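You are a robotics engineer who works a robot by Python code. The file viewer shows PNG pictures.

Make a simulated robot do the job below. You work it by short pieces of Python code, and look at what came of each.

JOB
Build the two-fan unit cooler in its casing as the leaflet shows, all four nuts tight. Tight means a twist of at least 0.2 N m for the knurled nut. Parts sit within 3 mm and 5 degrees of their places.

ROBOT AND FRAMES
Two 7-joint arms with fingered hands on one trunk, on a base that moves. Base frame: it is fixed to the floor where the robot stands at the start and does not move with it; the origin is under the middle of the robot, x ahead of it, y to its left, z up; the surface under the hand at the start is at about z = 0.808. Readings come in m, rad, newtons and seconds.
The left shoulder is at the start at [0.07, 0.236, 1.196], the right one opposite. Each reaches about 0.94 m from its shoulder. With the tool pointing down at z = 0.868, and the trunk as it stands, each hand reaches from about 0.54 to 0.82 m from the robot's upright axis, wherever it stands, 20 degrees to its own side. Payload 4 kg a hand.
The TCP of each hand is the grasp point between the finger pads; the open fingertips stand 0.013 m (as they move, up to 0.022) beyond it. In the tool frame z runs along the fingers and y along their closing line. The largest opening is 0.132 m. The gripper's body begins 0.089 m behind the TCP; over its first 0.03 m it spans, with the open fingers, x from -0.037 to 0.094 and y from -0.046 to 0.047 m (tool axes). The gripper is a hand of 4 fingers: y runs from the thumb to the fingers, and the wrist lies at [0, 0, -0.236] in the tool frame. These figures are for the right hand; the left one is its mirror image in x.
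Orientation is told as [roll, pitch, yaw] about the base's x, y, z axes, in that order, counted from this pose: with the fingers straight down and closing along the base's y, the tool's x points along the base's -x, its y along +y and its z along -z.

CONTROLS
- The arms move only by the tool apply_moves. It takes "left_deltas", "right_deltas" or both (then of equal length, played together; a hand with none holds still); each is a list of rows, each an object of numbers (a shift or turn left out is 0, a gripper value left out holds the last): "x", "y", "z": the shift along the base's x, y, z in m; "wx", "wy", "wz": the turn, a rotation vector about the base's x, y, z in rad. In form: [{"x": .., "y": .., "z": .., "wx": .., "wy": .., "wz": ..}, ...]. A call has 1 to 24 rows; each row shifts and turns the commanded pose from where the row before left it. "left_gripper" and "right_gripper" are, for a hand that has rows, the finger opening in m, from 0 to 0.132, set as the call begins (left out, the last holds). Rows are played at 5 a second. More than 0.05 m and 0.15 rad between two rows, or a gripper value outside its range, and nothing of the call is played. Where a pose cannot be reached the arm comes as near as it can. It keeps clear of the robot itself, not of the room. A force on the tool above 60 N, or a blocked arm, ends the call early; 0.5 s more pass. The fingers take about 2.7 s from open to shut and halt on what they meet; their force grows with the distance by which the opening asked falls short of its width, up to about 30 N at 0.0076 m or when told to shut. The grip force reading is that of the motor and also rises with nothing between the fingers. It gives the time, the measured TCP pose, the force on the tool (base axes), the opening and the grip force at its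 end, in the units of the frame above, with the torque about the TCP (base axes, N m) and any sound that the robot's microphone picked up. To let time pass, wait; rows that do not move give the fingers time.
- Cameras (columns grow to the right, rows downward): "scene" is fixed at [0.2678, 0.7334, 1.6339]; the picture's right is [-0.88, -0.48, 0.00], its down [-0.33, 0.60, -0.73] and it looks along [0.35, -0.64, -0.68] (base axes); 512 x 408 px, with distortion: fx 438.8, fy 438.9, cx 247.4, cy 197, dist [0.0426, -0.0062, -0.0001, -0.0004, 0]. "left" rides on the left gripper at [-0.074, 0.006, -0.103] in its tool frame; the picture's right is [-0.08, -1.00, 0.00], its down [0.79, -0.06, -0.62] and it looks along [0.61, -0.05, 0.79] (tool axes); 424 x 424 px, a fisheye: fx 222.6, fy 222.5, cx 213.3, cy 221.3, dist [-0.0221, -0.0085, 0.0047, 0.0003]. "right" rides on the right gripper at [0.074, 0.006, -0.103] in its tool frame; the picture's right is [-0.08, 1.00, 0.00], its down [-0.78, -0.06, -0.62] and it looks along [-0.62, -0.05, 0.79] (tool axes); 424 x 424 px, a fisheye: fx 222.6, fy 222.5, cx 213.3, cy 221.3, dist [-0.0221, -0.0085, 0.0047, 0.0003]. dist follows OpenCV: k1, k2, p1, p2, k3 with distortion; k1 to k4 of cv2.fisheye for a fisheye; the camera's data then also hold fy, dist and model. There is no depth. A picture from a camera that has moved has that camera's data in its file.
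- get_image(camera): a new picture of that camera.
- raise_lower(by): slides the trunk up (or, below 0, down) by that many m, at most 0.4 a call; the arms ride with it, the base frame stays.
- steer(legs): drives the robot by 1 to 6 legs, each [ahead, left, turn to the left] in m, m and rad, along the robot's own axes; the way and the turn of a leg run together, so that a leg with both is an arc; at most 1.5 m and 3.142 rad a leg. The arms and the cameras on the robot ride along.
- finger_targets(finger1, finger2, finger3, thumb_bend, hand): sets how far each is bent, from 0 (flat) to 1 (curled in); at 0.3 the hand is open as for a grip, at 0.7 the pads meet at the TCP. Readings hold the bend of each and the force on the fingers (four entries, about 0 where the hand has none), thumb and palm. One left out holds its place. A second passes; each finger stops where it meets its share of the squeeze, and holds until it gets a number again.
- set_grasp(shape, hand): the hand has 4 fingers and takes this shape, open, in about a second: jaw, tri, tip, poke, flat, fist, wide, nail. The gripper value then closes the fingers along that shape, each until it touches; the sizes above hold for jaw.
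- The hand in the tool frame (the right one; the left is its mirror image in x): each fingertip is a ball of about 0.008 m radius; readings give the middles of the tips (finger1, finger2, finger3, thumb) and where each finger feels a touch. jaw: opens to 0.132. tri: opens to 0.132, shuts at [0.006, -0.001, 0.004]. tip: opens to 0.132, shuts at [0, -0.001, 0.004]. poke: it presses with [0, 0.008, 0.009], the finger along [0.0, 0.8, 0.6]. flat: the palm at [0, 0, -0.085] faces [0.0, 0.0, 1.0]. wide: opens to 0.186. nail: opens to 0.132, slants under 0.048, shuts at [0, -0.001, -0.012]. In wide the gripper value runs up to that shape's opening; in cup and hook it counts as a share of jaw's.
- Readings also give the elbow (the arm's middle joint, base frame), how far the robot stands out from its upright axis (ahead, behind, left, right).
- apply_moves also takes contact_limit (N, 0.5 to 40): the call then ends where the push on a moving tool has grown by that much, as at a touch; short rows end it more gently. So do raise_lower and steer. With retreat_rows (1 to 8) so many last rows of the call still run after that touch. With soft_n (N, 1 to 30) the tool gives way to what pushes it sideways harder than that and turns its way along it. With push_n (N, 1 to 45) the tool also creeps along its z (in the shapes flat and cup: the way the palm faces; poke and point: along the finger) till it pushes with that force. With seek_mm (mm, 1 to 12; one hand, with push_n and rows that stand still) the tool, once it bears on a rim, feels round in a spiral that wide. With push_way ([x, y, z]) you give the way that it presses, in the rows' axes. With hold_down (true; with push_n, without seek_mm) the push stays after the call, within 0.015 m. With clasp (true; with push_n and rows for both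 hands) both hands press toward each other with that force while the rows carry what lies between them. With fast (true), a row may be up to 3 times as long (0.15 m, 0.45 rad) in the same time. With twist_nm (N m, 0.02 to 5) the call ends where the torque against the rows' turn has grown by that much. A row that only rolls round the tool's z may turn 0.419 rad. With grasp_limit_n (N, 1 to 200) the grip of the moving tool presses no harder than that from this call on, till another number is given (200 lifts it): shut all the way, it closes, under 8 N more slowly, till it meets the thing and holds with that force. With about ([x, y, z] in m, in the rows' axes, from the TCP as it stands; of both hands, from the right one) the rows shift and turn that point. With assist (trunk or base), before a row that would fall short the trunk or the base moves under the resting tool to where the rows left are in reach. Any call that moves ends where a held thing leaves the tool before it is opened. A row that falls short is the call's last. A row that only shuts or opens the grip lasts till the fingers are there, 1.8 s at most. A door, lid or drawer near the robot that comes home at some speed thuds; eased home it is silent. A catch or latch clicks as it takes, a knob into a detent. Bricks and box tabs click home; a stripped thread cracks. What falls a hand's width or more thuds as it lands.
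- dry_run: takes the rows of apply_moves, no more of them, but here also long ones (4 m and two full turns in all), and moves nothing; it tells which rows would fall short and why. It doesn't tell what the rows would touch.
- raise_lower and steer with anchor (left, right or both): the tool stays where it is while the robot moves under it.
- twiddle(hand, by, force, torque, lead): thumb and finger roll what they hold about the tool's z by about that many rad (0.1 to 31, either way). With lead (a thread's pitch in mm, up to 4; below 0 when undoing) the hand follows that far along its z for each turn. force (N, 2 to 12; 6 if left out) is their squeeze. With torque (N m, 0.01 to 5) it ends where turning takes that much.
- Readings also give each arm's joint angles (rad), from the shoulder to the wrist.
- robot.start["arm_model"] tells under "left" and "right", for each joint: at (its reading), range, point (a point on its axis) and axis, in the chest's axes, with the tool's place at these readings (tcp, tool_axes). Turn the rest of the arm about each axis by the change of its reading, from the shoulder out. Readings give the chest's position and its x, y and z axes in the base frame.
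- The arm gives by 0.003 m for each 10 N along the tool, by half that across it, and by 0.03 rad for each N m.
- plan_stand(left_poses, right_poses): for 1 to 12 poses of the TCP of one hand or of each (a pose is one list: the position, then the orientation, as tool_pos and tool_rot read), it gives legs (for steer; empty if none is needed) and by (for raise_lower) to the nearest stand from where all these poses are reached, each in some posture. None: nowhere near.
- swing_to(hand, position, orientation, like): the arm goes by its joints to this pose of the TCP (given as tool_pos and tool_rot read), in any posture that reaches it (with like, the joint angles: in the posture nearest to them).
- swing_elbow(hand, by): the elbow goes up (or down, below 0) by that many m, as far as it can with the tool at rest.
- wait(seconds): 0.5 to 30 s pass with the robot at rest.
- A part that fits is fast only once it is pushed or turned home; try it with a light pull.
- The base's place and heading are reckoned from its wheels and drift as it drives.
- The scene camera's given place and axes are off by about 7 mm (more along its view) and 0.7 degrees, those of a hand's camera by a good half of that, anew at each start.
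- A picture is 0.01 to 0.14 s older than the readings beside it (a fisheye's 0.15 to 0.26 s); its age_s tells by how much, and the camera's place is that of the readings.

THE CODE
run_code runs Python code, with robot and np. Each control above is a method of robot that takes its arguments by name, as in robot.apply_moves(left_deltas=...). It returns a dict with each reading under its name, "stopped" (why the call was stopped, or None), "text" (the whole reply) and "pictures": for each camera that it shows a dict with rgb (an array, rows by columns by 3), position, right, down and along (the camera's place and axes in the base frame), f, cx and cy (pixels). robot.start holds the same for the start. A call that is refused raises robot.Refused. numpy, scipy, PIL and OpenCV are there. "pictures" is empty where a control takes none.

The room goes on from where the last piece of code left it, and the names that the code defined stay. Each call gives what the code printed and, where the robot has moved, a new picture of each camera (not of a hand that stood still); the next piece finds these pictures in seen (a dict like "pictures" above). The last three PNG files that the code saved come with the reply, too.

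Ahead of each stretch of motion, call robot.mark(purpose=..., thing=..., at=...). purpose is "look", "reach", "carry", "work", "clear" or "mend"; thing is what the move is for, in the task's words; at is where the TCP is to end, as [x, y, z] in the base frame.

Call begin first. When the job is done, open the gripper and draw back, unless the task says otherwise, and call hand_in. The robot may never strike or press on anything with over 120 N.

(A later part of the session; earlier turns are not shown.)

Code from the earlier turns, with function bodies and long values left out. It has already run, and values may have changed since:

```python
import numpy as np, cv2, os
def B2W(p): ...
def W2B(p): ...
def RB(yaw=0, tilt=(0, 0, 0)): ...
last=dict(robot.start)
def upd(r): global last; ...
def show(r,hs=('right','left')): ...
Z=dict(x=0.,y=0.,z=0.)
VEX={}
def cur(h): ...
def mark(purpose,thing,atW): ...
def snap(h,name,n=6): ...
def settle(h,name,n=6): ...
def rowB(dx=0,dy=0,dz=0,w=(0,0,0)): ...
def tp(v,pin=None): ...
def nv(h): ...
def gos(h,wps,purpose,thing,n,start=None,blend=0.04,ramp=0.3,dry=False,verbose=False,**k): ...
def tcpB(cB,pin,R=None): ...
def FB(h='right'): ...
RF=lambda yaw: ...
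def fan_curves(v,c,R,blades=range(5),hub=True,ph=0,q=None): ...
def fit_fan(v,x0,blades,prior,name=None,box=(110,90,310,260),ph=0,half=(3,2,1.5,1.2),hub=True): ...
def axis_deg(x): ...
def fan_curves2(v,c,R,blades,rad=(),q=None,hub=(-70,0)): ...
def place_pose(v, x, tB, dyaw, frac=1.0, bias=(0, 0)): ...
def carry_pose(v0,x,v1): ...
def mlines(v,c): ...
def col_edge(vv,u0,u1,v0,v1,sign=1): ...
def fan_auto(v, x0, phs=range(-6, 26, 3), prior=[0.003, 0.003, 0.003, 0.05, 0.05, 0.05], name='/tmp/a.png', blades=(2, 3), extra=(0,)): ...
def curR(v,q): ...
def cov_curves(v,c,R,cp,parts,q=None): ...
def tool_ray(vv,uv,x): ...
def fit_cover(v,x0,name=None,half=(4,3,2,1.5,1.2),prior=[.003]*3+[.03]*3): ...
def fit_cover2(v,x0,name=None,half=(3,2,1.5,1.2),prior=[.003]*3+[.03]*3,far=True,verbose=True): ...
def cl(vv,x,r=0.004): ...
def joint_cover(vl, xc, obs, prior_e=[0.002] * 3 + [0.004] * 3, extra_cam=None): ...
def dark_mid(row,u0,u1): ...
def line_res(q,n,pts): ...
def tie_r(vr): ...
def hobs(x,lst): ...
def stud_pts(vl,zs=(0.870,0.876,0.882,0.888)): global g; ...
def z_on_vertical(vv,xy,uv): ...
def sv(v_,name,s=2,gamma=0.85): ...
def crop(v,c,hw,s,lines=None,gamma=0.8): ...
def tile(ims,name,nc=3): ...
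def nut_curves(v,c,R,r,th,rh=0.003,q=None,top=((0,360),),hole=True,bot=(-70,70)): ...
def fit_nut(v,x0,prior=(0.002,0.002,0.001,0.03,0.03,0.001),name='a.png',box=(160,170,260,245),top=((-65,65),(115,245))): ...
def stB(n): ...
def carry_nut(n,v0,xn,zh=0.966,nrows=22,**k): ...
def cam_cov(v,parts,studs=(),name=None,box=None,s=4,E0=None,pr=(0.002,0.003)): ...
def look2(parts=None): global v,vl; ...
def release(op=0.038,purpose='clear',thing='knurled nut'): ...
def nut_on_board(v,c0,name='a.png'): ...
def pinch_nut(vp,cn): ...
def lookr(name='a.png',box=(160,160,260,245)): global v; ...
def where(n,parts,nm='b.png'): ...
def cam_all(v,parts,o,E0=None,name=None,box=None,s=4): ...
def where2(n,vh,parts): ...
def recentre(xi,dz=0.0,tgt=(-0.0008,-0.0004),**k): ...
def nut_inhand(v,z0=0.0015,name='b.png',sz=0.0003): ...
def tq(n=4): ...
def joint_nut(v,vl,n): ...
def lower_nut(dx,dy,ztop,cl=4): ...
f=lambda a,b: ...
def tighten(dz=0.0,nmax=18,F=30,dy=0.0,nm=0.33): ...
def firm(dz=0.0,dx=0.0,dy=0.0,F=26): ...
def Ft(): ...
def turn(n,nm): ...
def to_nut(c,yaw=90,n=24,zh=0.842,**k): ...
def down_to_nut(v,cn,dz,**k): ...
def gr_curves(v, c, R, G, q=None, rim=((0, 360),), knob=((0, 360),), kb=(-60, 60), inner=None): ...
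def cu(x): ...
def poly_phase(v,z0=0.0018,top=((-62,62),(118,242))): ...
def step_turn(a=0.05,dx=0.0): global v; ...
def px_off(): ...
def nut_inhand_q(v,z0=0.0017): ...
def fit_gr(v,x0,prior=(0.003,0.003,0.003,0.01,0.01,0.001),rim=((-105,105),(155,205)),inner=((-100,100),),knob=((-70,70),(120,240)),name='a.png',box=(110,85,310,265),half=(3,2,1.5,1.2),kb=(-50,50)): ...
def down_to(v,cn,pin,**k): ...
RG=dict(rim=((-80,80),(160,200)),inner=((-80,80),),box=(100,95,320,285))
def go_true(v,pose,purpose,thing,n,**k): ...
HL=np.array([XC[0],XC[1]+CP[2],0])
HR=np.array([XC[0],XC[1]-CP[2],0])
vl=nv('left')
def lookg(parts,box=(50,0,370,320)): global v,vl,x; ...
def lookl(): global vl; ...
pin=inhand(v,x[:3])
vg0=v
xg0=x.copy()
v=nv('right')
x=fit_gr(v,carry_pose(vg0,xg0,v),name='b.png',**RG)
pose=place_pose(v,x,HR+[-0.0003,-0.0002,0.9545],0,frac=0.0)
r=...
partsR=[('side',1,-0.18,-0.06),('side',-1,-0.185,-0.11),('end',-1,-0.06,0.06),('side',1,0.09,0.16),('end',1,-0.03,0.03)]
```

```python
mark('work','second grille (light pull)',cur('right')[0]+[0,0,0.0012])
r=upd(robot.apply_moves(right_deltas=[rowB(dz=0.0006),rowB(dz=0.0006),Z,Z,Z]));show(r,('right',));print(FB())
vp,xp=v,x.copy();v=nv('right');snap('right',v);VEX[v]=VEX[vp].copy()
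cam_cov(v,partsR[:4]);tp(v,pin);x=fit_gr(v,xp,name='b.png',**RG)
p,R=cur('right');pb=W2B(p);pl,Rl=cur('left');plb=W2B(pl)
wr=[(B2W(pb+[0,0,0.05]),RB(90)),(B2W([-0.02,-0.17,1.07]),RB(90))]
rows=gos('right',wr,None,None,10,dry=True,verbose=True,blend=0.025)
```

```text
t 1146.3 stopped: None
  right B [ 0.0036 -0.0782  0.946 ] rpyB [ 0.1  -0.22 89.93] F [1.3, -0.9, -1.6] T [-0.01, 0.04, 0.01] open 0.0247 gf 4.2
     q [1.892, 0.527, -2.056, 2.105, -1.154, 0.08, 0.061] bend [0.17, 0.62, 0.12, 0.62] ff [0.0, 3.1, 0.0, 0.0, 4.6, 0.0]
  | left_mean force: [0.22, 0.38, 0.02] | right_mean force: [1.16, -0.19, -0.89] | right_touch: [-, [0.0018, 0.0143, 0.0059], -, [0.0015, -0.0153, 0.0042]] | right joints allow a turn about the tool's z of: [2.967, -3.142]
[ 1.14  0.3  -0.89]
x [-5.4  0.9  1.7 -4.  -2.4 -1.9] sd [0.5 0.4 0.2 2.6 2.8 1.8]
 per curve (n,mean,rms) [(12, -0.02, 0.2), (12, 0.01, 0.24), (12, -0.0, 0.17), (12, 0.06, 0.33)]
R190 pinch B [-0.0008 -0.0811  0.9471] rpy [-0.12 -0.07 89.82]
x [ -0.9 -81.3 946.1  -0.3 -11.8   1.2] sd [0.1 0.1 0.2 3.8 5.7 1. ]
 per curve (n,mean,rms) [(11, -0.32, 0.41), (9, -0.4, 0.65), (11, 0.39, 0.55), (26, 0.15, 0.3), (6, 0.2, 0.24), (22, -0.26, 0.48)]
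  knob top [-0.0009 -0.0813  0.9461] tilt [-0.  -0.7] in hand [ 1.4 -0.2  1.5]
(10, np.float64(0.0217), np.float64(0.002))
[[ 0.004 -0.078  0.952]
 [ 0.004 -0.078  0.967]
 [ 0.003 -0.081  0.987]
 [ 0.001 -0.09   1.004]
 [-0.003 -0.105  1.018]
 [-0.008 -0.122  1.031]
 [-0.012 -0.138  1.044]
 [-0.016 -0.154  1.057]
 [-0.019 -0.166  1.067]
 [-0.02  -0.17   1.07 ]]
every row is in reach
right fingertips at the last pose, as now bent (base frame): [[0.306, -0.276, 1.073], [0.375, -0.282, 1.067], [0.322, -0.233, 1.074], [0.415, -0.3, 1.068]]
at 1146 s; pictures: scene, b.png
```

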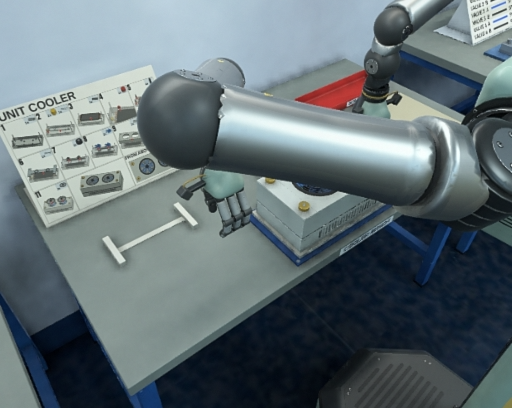

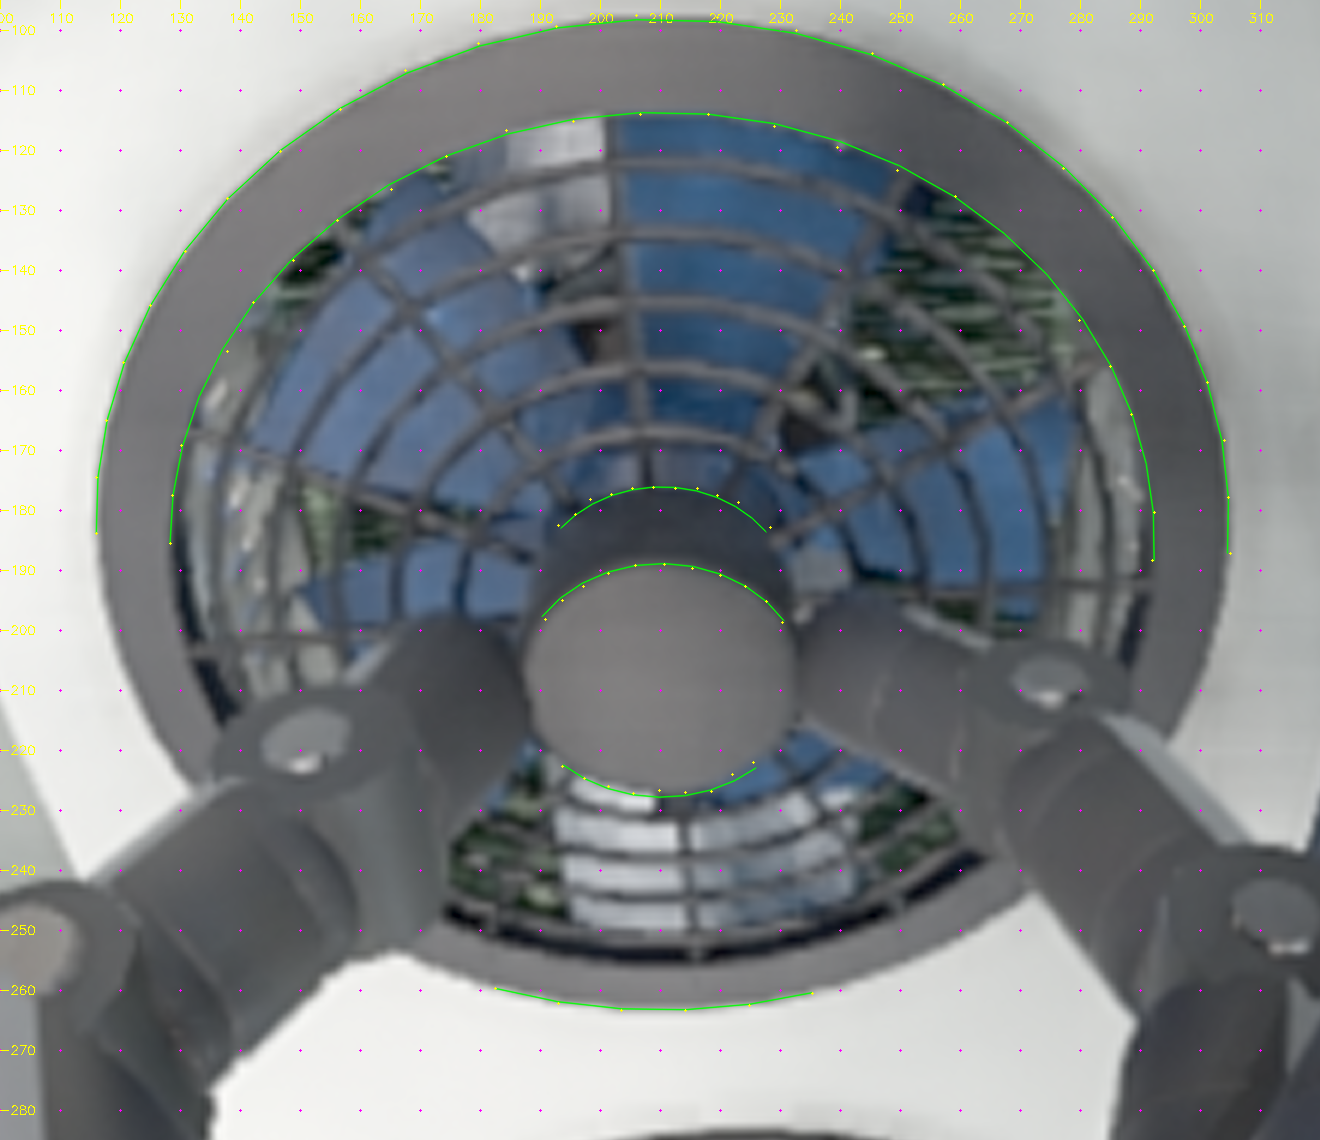

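```python
print(last.get('time'),W2B(cur('right')[0]).round(4))
mark('work','second grille (light pull)',cur('right')[0]+[0,0,0.0016])
r=upd(robot.apply_moves(right_deltas=[rowB(dz=0.0008),rowB(dz=0.0008),Z,Z,Z]));show(r,('right',));print(FB())
vp,xp=v,x.copy();v=nv('right');snap('right',v);VEX[v]=VEX[vp].copy()
cam_cov(v,partsR[:4]);tp(v,pin);x=fit_gr(v,xp,name='b.png',**RG)
```

```text
1146.3 [ 0.0036 -0.0782  0.946 ]
t 1147.6 stopped: None
  right B [ 0.0033 -0.0781  0.9478] rpyB [ 0.17 -0.14 89.96] F [-0.8, 0.4, -4.9] T [-0.02, -0.03, 0.0] open 0.0235 gf 9.0
     q [1.894, 0.529, -2.056, 2.103, -1.155, 0.084, 0.059] bend [0.26, 0.62, 0.18, 0.63] ff [0.0, 7.5, 0.0, 0.0, 7.1, 0.0]
  | left_mean force: [0.22, -0.18, 0.06] | right_mean force: [0.08, 0.51, -4.35] | right_touch: [-, [0.0002, 0.0151, 0.0064], -, [0.0012, -0.0146, 0.0043]] | right joints allow a turn about the tool's z of: [2.967, -3.142]
[-0.14  0.5  -4.35]
x [-4.8  0.9  0.8 -5.3 -2.3 -3.8] sd [0.5 0.4 0.2 2.3 2.8 1.7]
 per curve (n,mean,rms) [(12, 0.01, 0.18), (12, -0.0, 0.28), (12, 0.0, 0.13), (12, 0.01, 0.28)]
R191 pinch B [-0.0005 -0.081   0.9479] rpy [-0.08  0.08 89.74]
x [ -0.8 -81.2 945.9  -3.7 -12.3   1.2] sd [0.1 0.1 0.2 3.9 5.7 1. ]
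 per curve (n,mean,rms) [(11, -0.35, 0.43), (9, -0.31, 0.49), (11, 0.39, 0.51), (26, 0.1, 0.26), (6, 0.21, 0.24), (22, -0.17, 0.35)]
  knob top [-0.0008 -0.0812  0.9459] tilt [-0.2 -0.7] in hand [1.5 0.  2.4]
at 1148 s; pictures: scene, b.png
```

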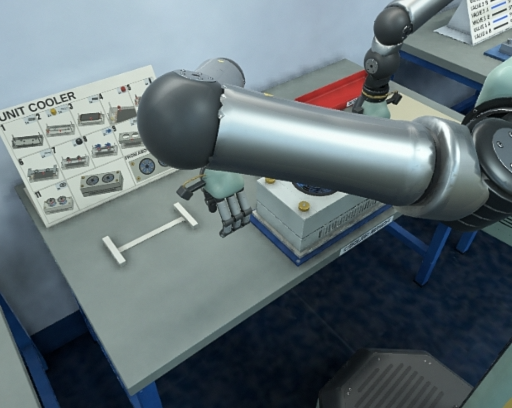

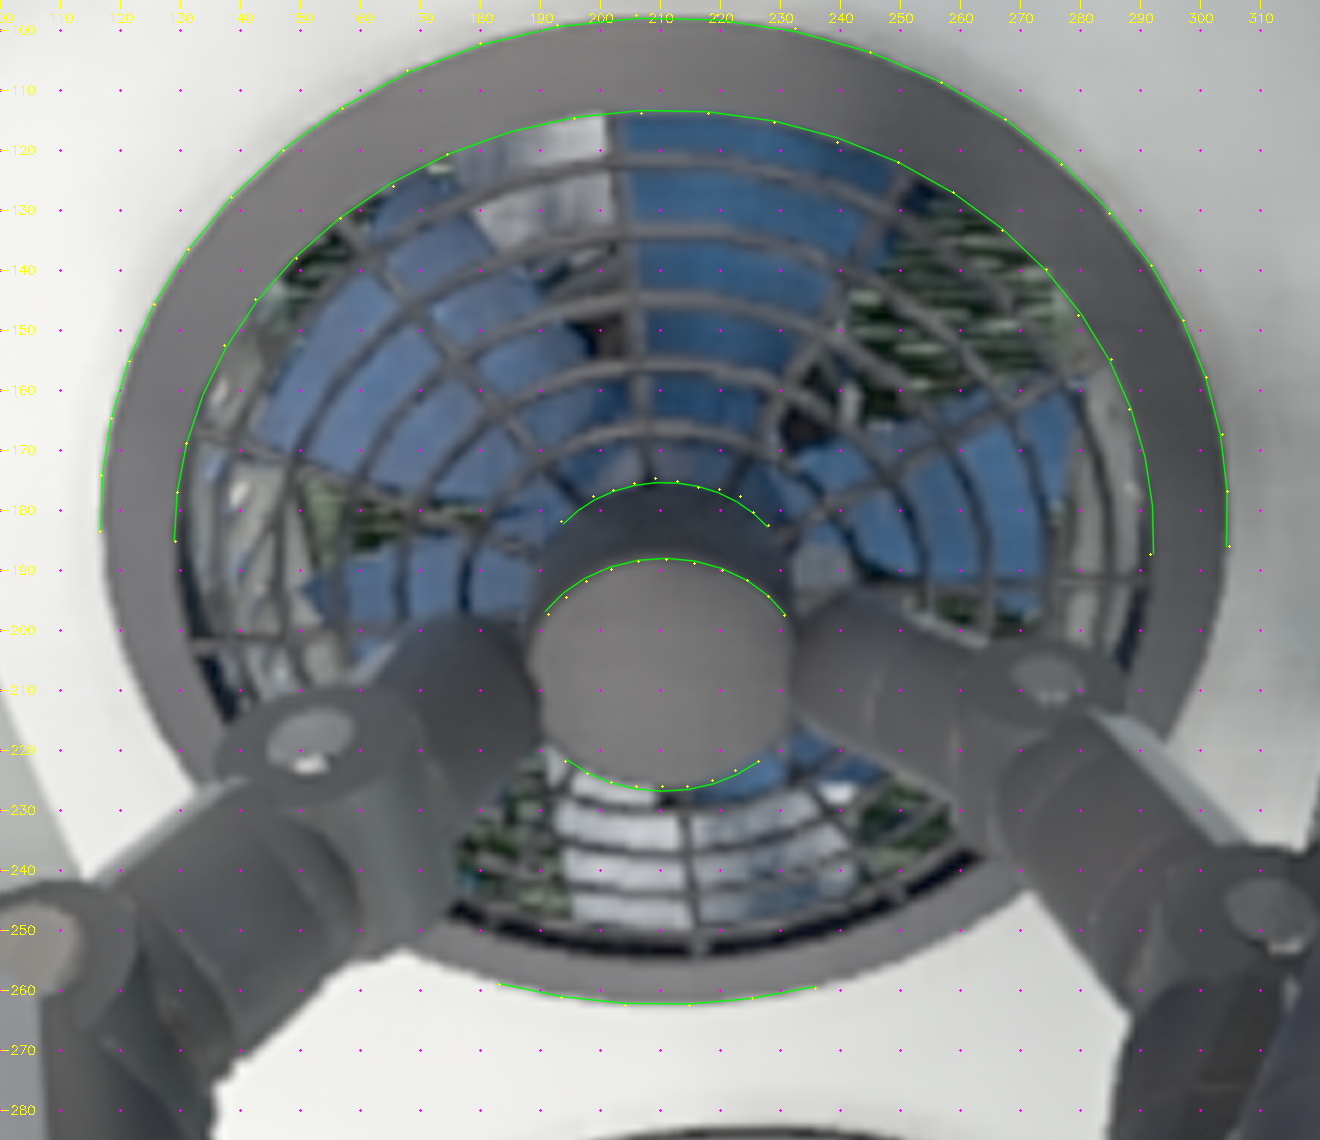

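```python
p,R=cur('right');pb=W2B(p)
wr=[(B2W(pb+[0,0,0.05]),RB(90)),(B2W([-0.01,-0.11,1.085]),RB(90))]
rows=gos('right',wr,None,None,10,dry=True,blend=0.025)
release(0.042,'clear','second grille')
r=gos('right',wr,'clear','second grille',10,blend=0.025,right_gripper=0.11)
vp=v;v=nv('right');settle('right',v);VEX[v]=VEX[vp].copy();sv(v,'a.png',s=3)
lookl();sv(vl,'b.png');show(last)
```

```text
(10, np.float64(0.0183), np.float64(0.001))
every row is in reach
right fingertips at the last pose, as now bent (base frame): [[0.348, -0.23, 1.083], [0.41, -0.232, 1.081], [0.361, -0.185, 1.084], [0.448, -0.249, 1.083]]
t 1150.2 stopped: None
  right B [ 0.0035 -0.0777  0.9475] rpyB [ 0.12 -0.13 89.96] F [0.4, 0.2, 0.1] T [0.01, -0.03, 0.02] open 0.0418 gf 0.1
     q [1.892, 0.525, -2.054, 2.101, -1.155, 0.082, 0.059] bend [0.01, 0.57, 0.03, 0.58] ff [0.0, 0.0, 0.0, 0.0, 0.0, 0.0]
  | left_mean force: [0.01, 0.19, -0.02] | right_mean force: [-0.03, -0.02, -0.56] | right joints allow a turn about the tool's z of: [2.967, -3.142]
(10, np.float64(0.0183), np.float64(0.001))
t 1152.5 stopped: None
  right B [-0.01   -0.1092  1.0871] rpyB [-0.34  0.14 90.  ] F [0.5, 0.3, -0.6] T [-0.04, -0.02, 0.02] open 0.1091 gf 0.1
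     q [2.293, 0.635, -2.042, 2.232, -1.211, 0.431, 0.073] bend [0.01, 0.37, 0.03, 0.37] ff [0.0, 0.0, 0.0, 0.0, 0.0, 0.0]
  | right joints allow a turn about the tool's z of: [2.967, -3.142]
t 1153.0 stopped: None
  right B [-0.0099 -0.1097  1.0867] rpyB [-0.27  0.17 89.99] F [0.1, -0.2, 1.0] T [0.01, 0.0, -0.02] open 0.1091 gf 0.1
     q [2.293, 0.637, -2.042, 2.232, -1.213, 0.433, 0.073] bend [0.01, 0.37, 0.03, 0.37] ff [0.1, 0.1, 0.0, 0.0, 0.0, 0.0]
  left B [0.0012 0.3596 0.9664] rpyB [-0.31  0.05 90.19] F [-0.6, 0.1, 0.1] T [0.02, -0.03, 0.0] open 0.0535 gf 0.1
     q [2.061, 0.908, -2.257, 1.986, -1.187, 0.152, -0.667] bend [0.53, 0.54, 0.53, 0.54] ff [0.0, 0.0, 0.1, 0.0, 0.0, 0.1]
  | left_mean force: [-0.07, -0.38, -0.28] | right_mean force: [0.22, -0.1, 0.02]
at 1153 s; pictures: scene, right, a.png, c.png, b.png
```

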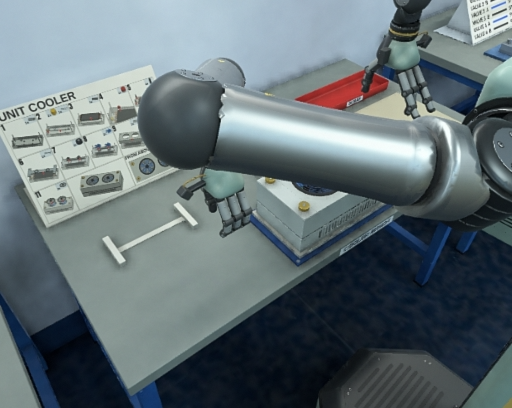

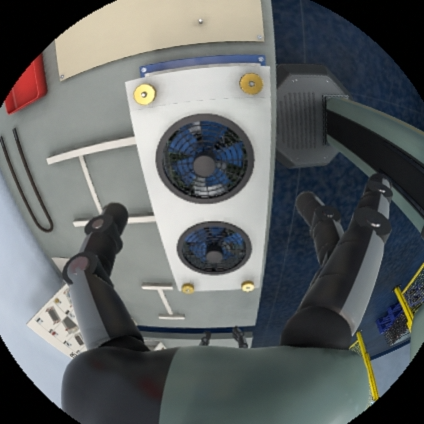

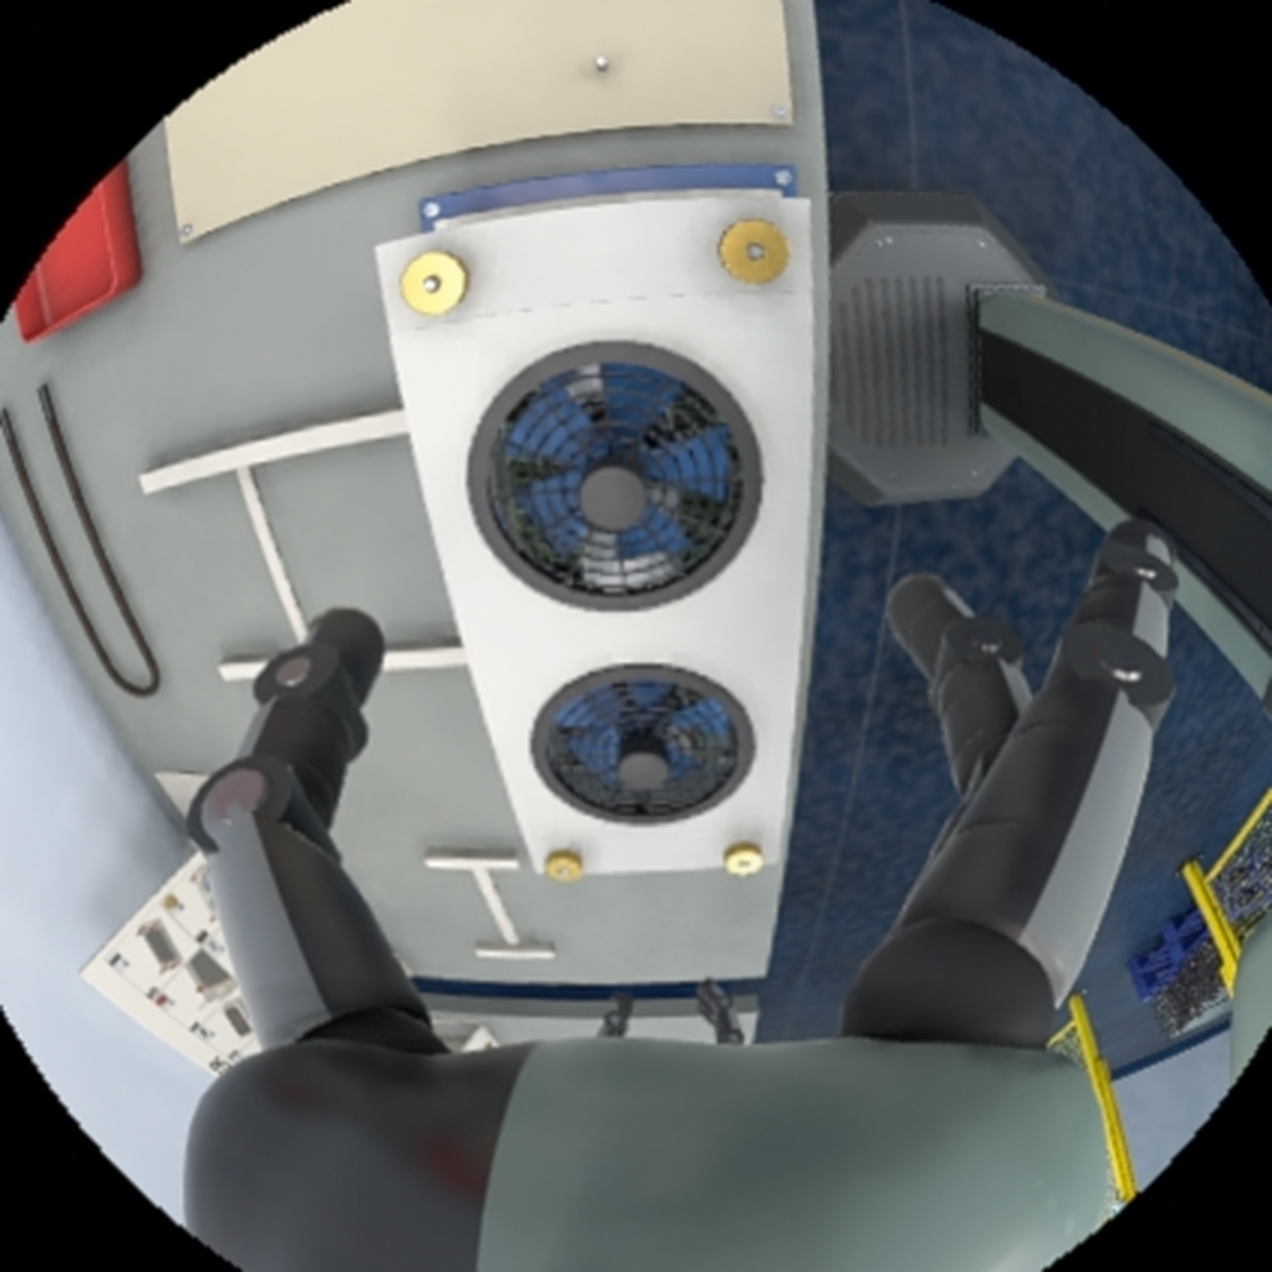

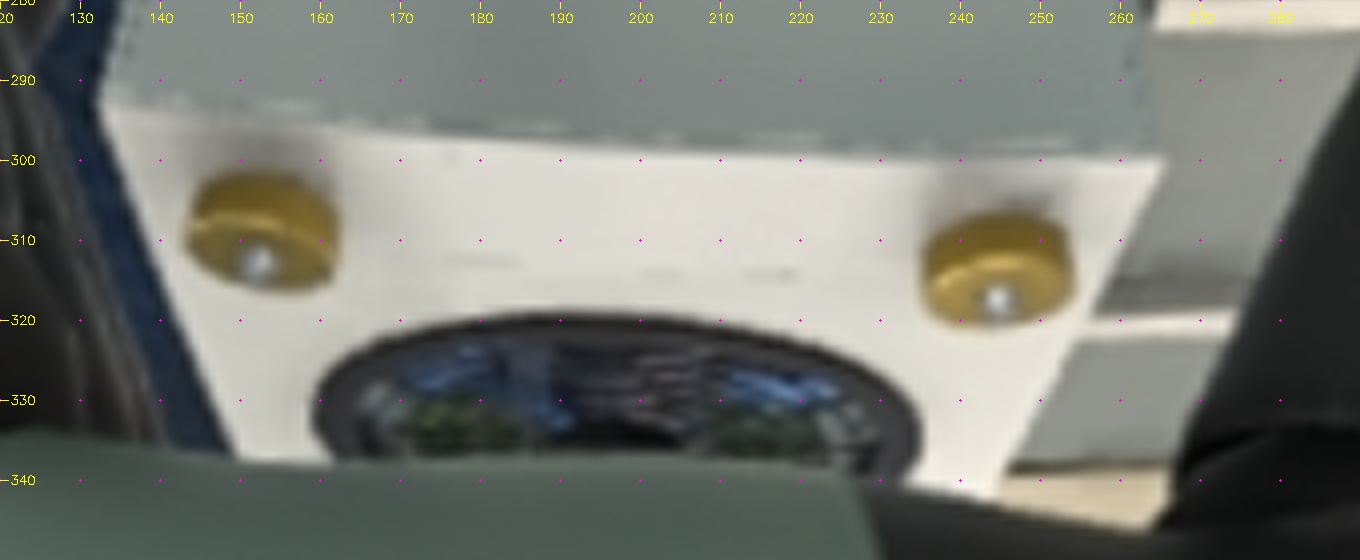

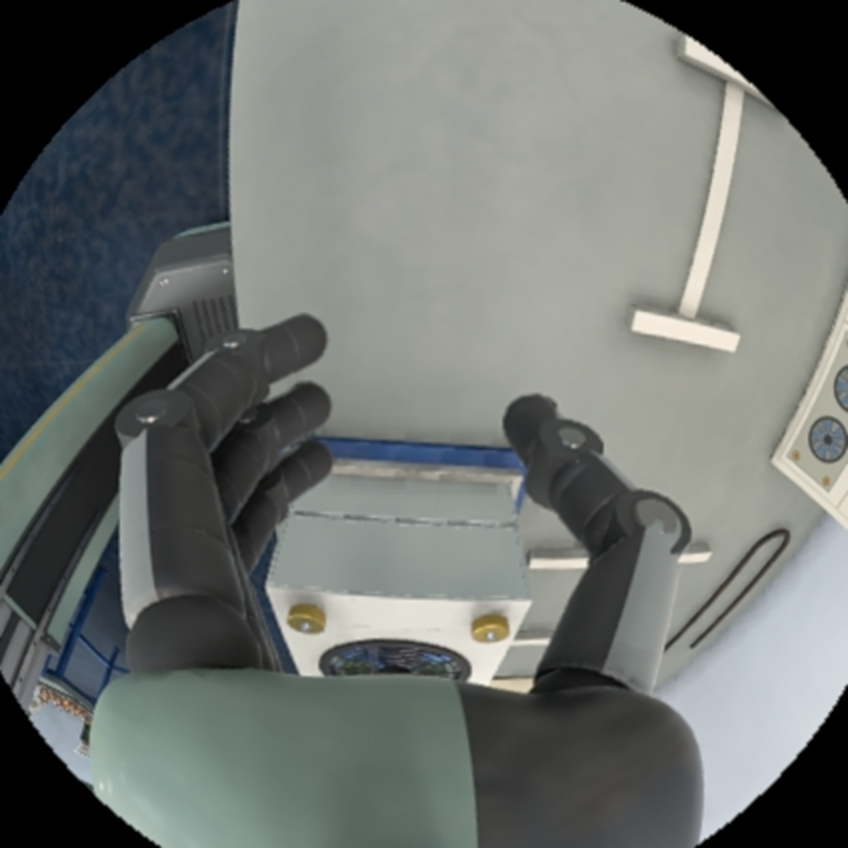

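```python
cam_cov(v,[('side',1,-0.195,0.19),('side',-1,-0.195,0.19),('end',-1,-0.08,0.08),('end',1,-0.04,0.04)],name='a.png',box=(110,55,290,305),s=5)
for H,nm,bx in((HR,'b.png',(145,105,265,210)),(HL,'c.png',(165,212,262,282))):
    xx=fit_gr(v,np.r_[H+[0,0,0.946],0,0,0],prior=(0.003,0.003,0.001,0.02,0.02,0.001),rim=((0,360),),inner=((-100,100),),knob=((0,360),),kb=None,name=nm,box=bx,half=(2.5,2,1.5,1.2))
    print('off the hole, mm',((xx[:2]-H[:2])*1000).round(1))
```

```text
x [-4.   4.4  1.2 -5.8 -2.4 -3.5] sd [0.8 0.7 0.7 2.2 2.7 1.5]
 per curve (n,mean,rms) [(12, -0.09, 0.19), (12, 0.09, 0.24), (11, 0.03, 0.23), (12, -0.08, 0.2)]
x [ -0.7 -77.3 945.6  -5.6 -14.6  -0. ] sd [0.2 0.2 0.5 6.7 7.9 1. ]
 per curve (n,mean,rms) [(34, -0.1, 0.66), (60, 0.05, 0.21), (33, -0.12, 0.31)]
  knob top [-0.0007 -0.0773  0.9456] tilt [-0.3 -0.8] in hand [-31.5 -12.4 142. ]
off the hole, mm [-0.4  2.9]
x [ -0.5  81.5 945.4   3.9  -5.1   0. ] sd [0.2 0.6 0.7 6.  6.3 1. ]
 per curve (n,mean,rms) [(36, -0.19, 0.57), (60, 0.1, 0.32), (29, -0.37, 0.56)]
  knob top [-0.0005  0.0815  0.9454] tilt [ 0.2 -0.3] in hand [-190.3  -12.1  141. ]
off the hole, mm [-0.2  2. ]
at 1153 s; pictures: a.png, b.png, c.png
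```

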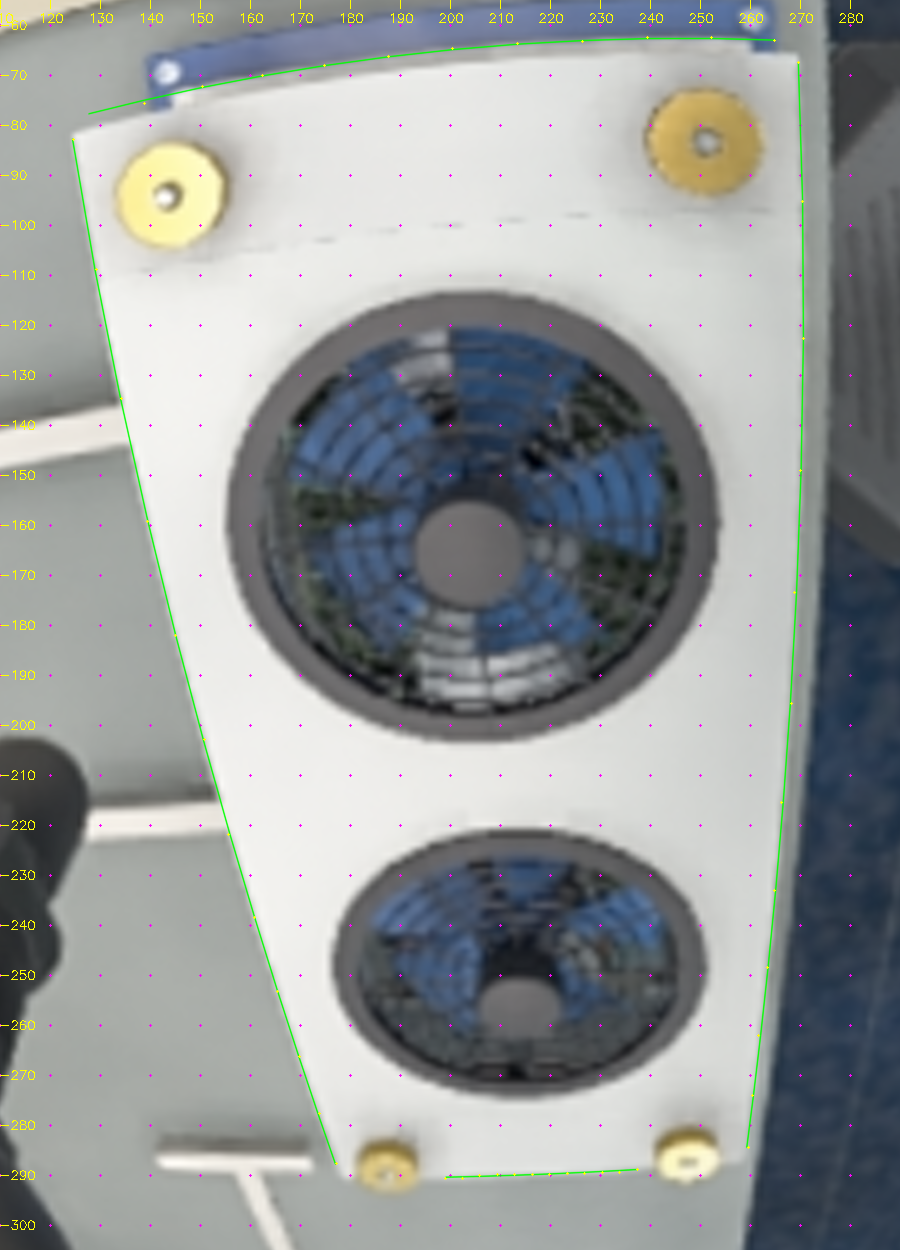

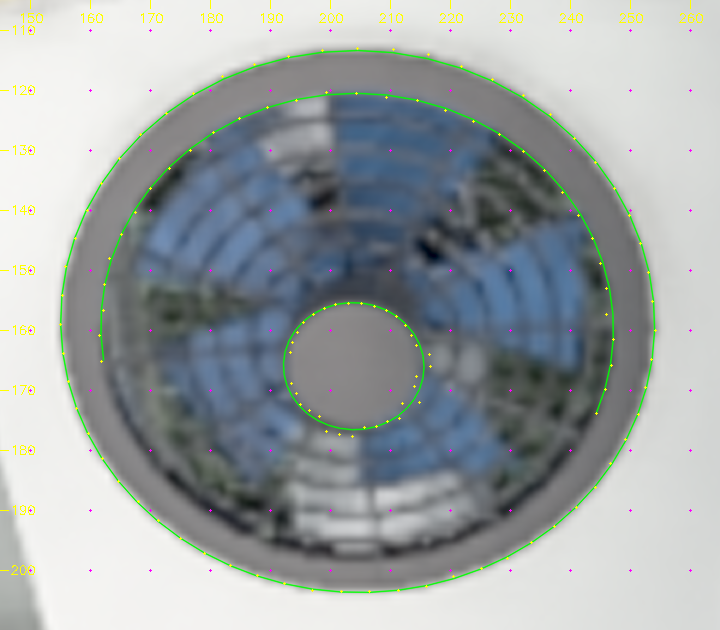

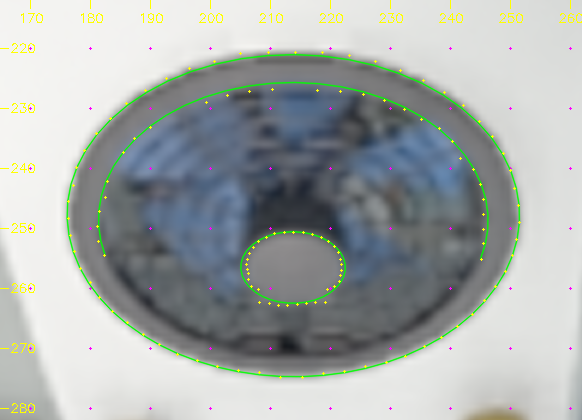

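```python
E0=VEX[v].copy();E0[1]-=0.0035
cam_cov(v,[('side',1,-0.195,0.19),('side',-1,-0.195,0.19),('end',-1,0.066,0.083),('end',-1,-0.083,-0.074),('end',1,-0.04,0.04)],name='a.png',box=(110,55,290,305),s=5,E0=E0)
for H,nm,bx in((HR,'b.png',(145,105,265,210)),(HL,'c.png',(165,212,262,282))):
    xx=fit_gr(v,np.r_[H+[0,0,0.946],0,0,0],prior=(0.003,0.003,0.001,0.02,0.02,0.001),rim=((0,360),),inner=((-100,100),),knob=((0,360),),kb=None,name=nm,box=bx,half=(2.5,2,1.5,1.2))
    print('off the hole, mm',((xx[:2]-H[:2])*1000).round(1))
```

```text
x [-5.8  0.4  1.8 -2.2 -2.6 -4.7] sd [0.8 0.8 0.8 2.6 2.8 1.3]
 per curve (n,mean,rms) [(12, 0.16, 0.27), (12, -0.12, 0.26), (12, -0.14, 0.17), (12, 0.08, 0.1), (12, 0.14, 0.24)]
x [ -0.9 -80.8 946.3  -1.9 -15.8  -0. ] sd [0.2 0.2 0.5 6.7 7.9 1. ]
 per curve (n,mean,rms) [(35, -0.12, 0.66), (60, 0.09, 0.23), (33, -0.14, 0.35)]
  knob top [-0.0009 -0.0808  0.9463] tilt [-0.1 -0.9] in hand [-31.5 -12.4 142.2]
off the hole, mm [-0.6 -0.6]
x [ -0.4  78.5 946.2  10.5  -4.3   0. ] sd [0.2 0.6 0.6 6.  6.4 1. ]
 per curve (n,mean,rms) [(36, -0.18, 0.56), (60, 0.14, 0.33), (29, -0.33, 0.56)]
  knob top [-0.0004  0.0785  0.9462] tilt [ 0.6 -0.2] in hand [-190.9  -12.1  141.6]
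off the hole, mm [-0.1 -0.9]
at 1153 s; pictures: a.png, b.png, c.png
```

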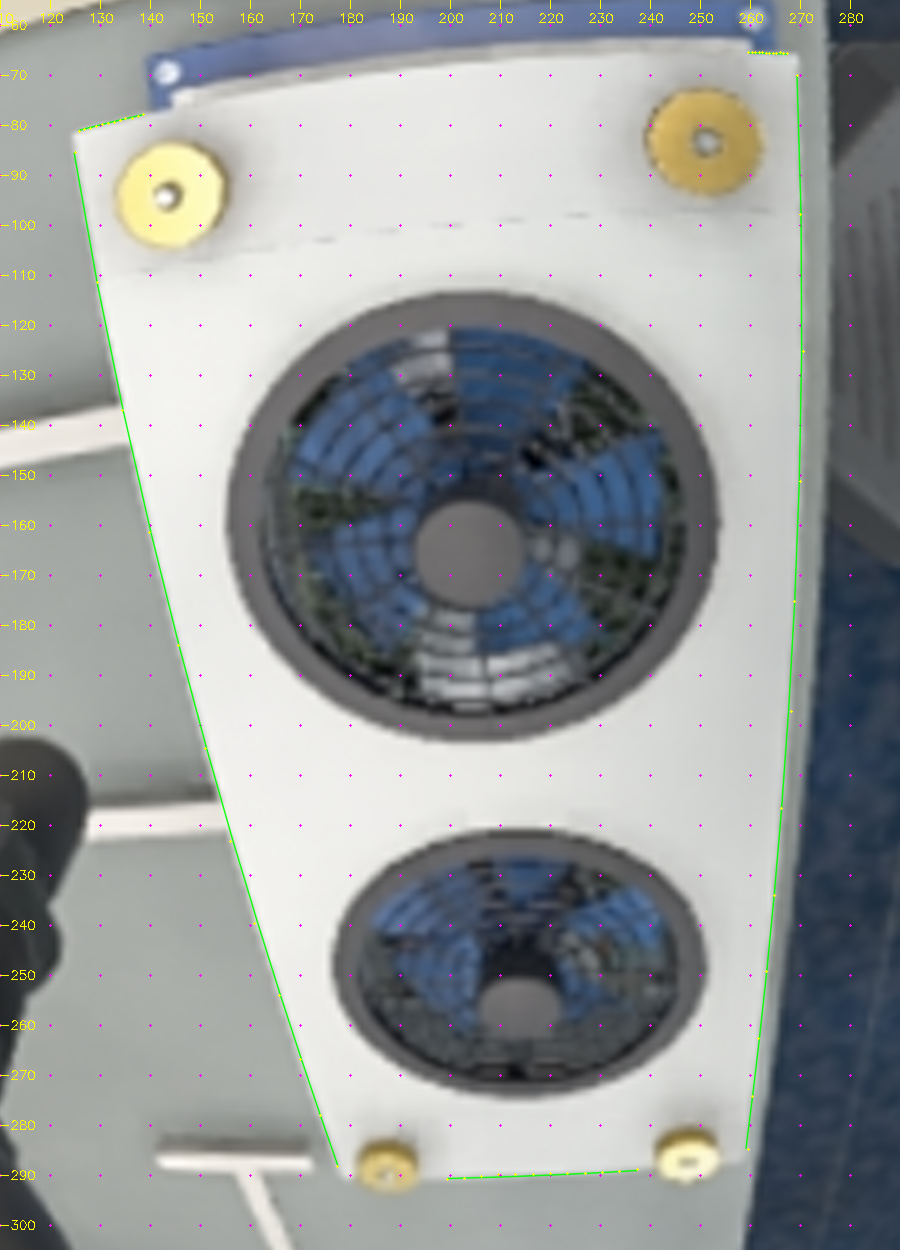

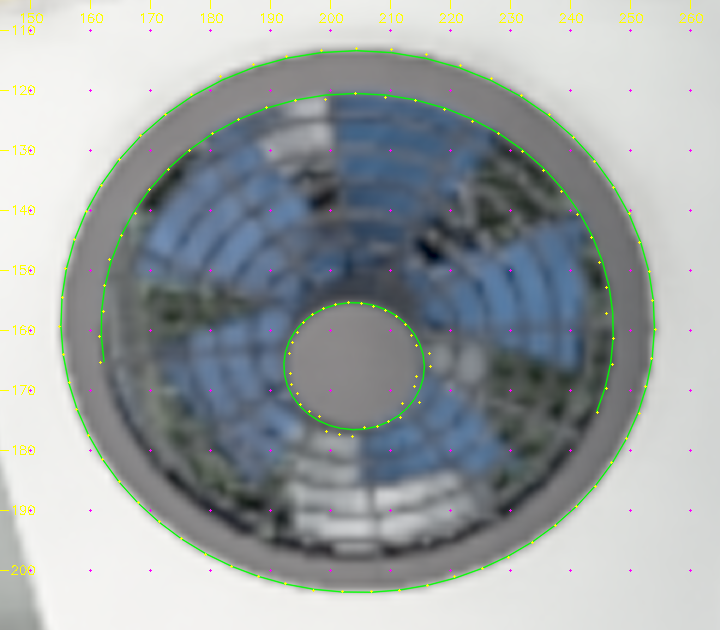

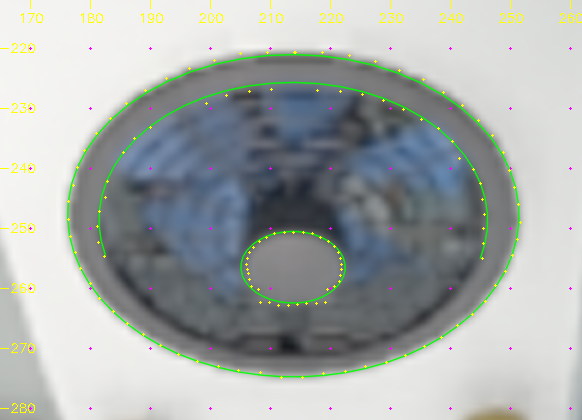

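Request:
hand_in()

```text
Handed in.
```

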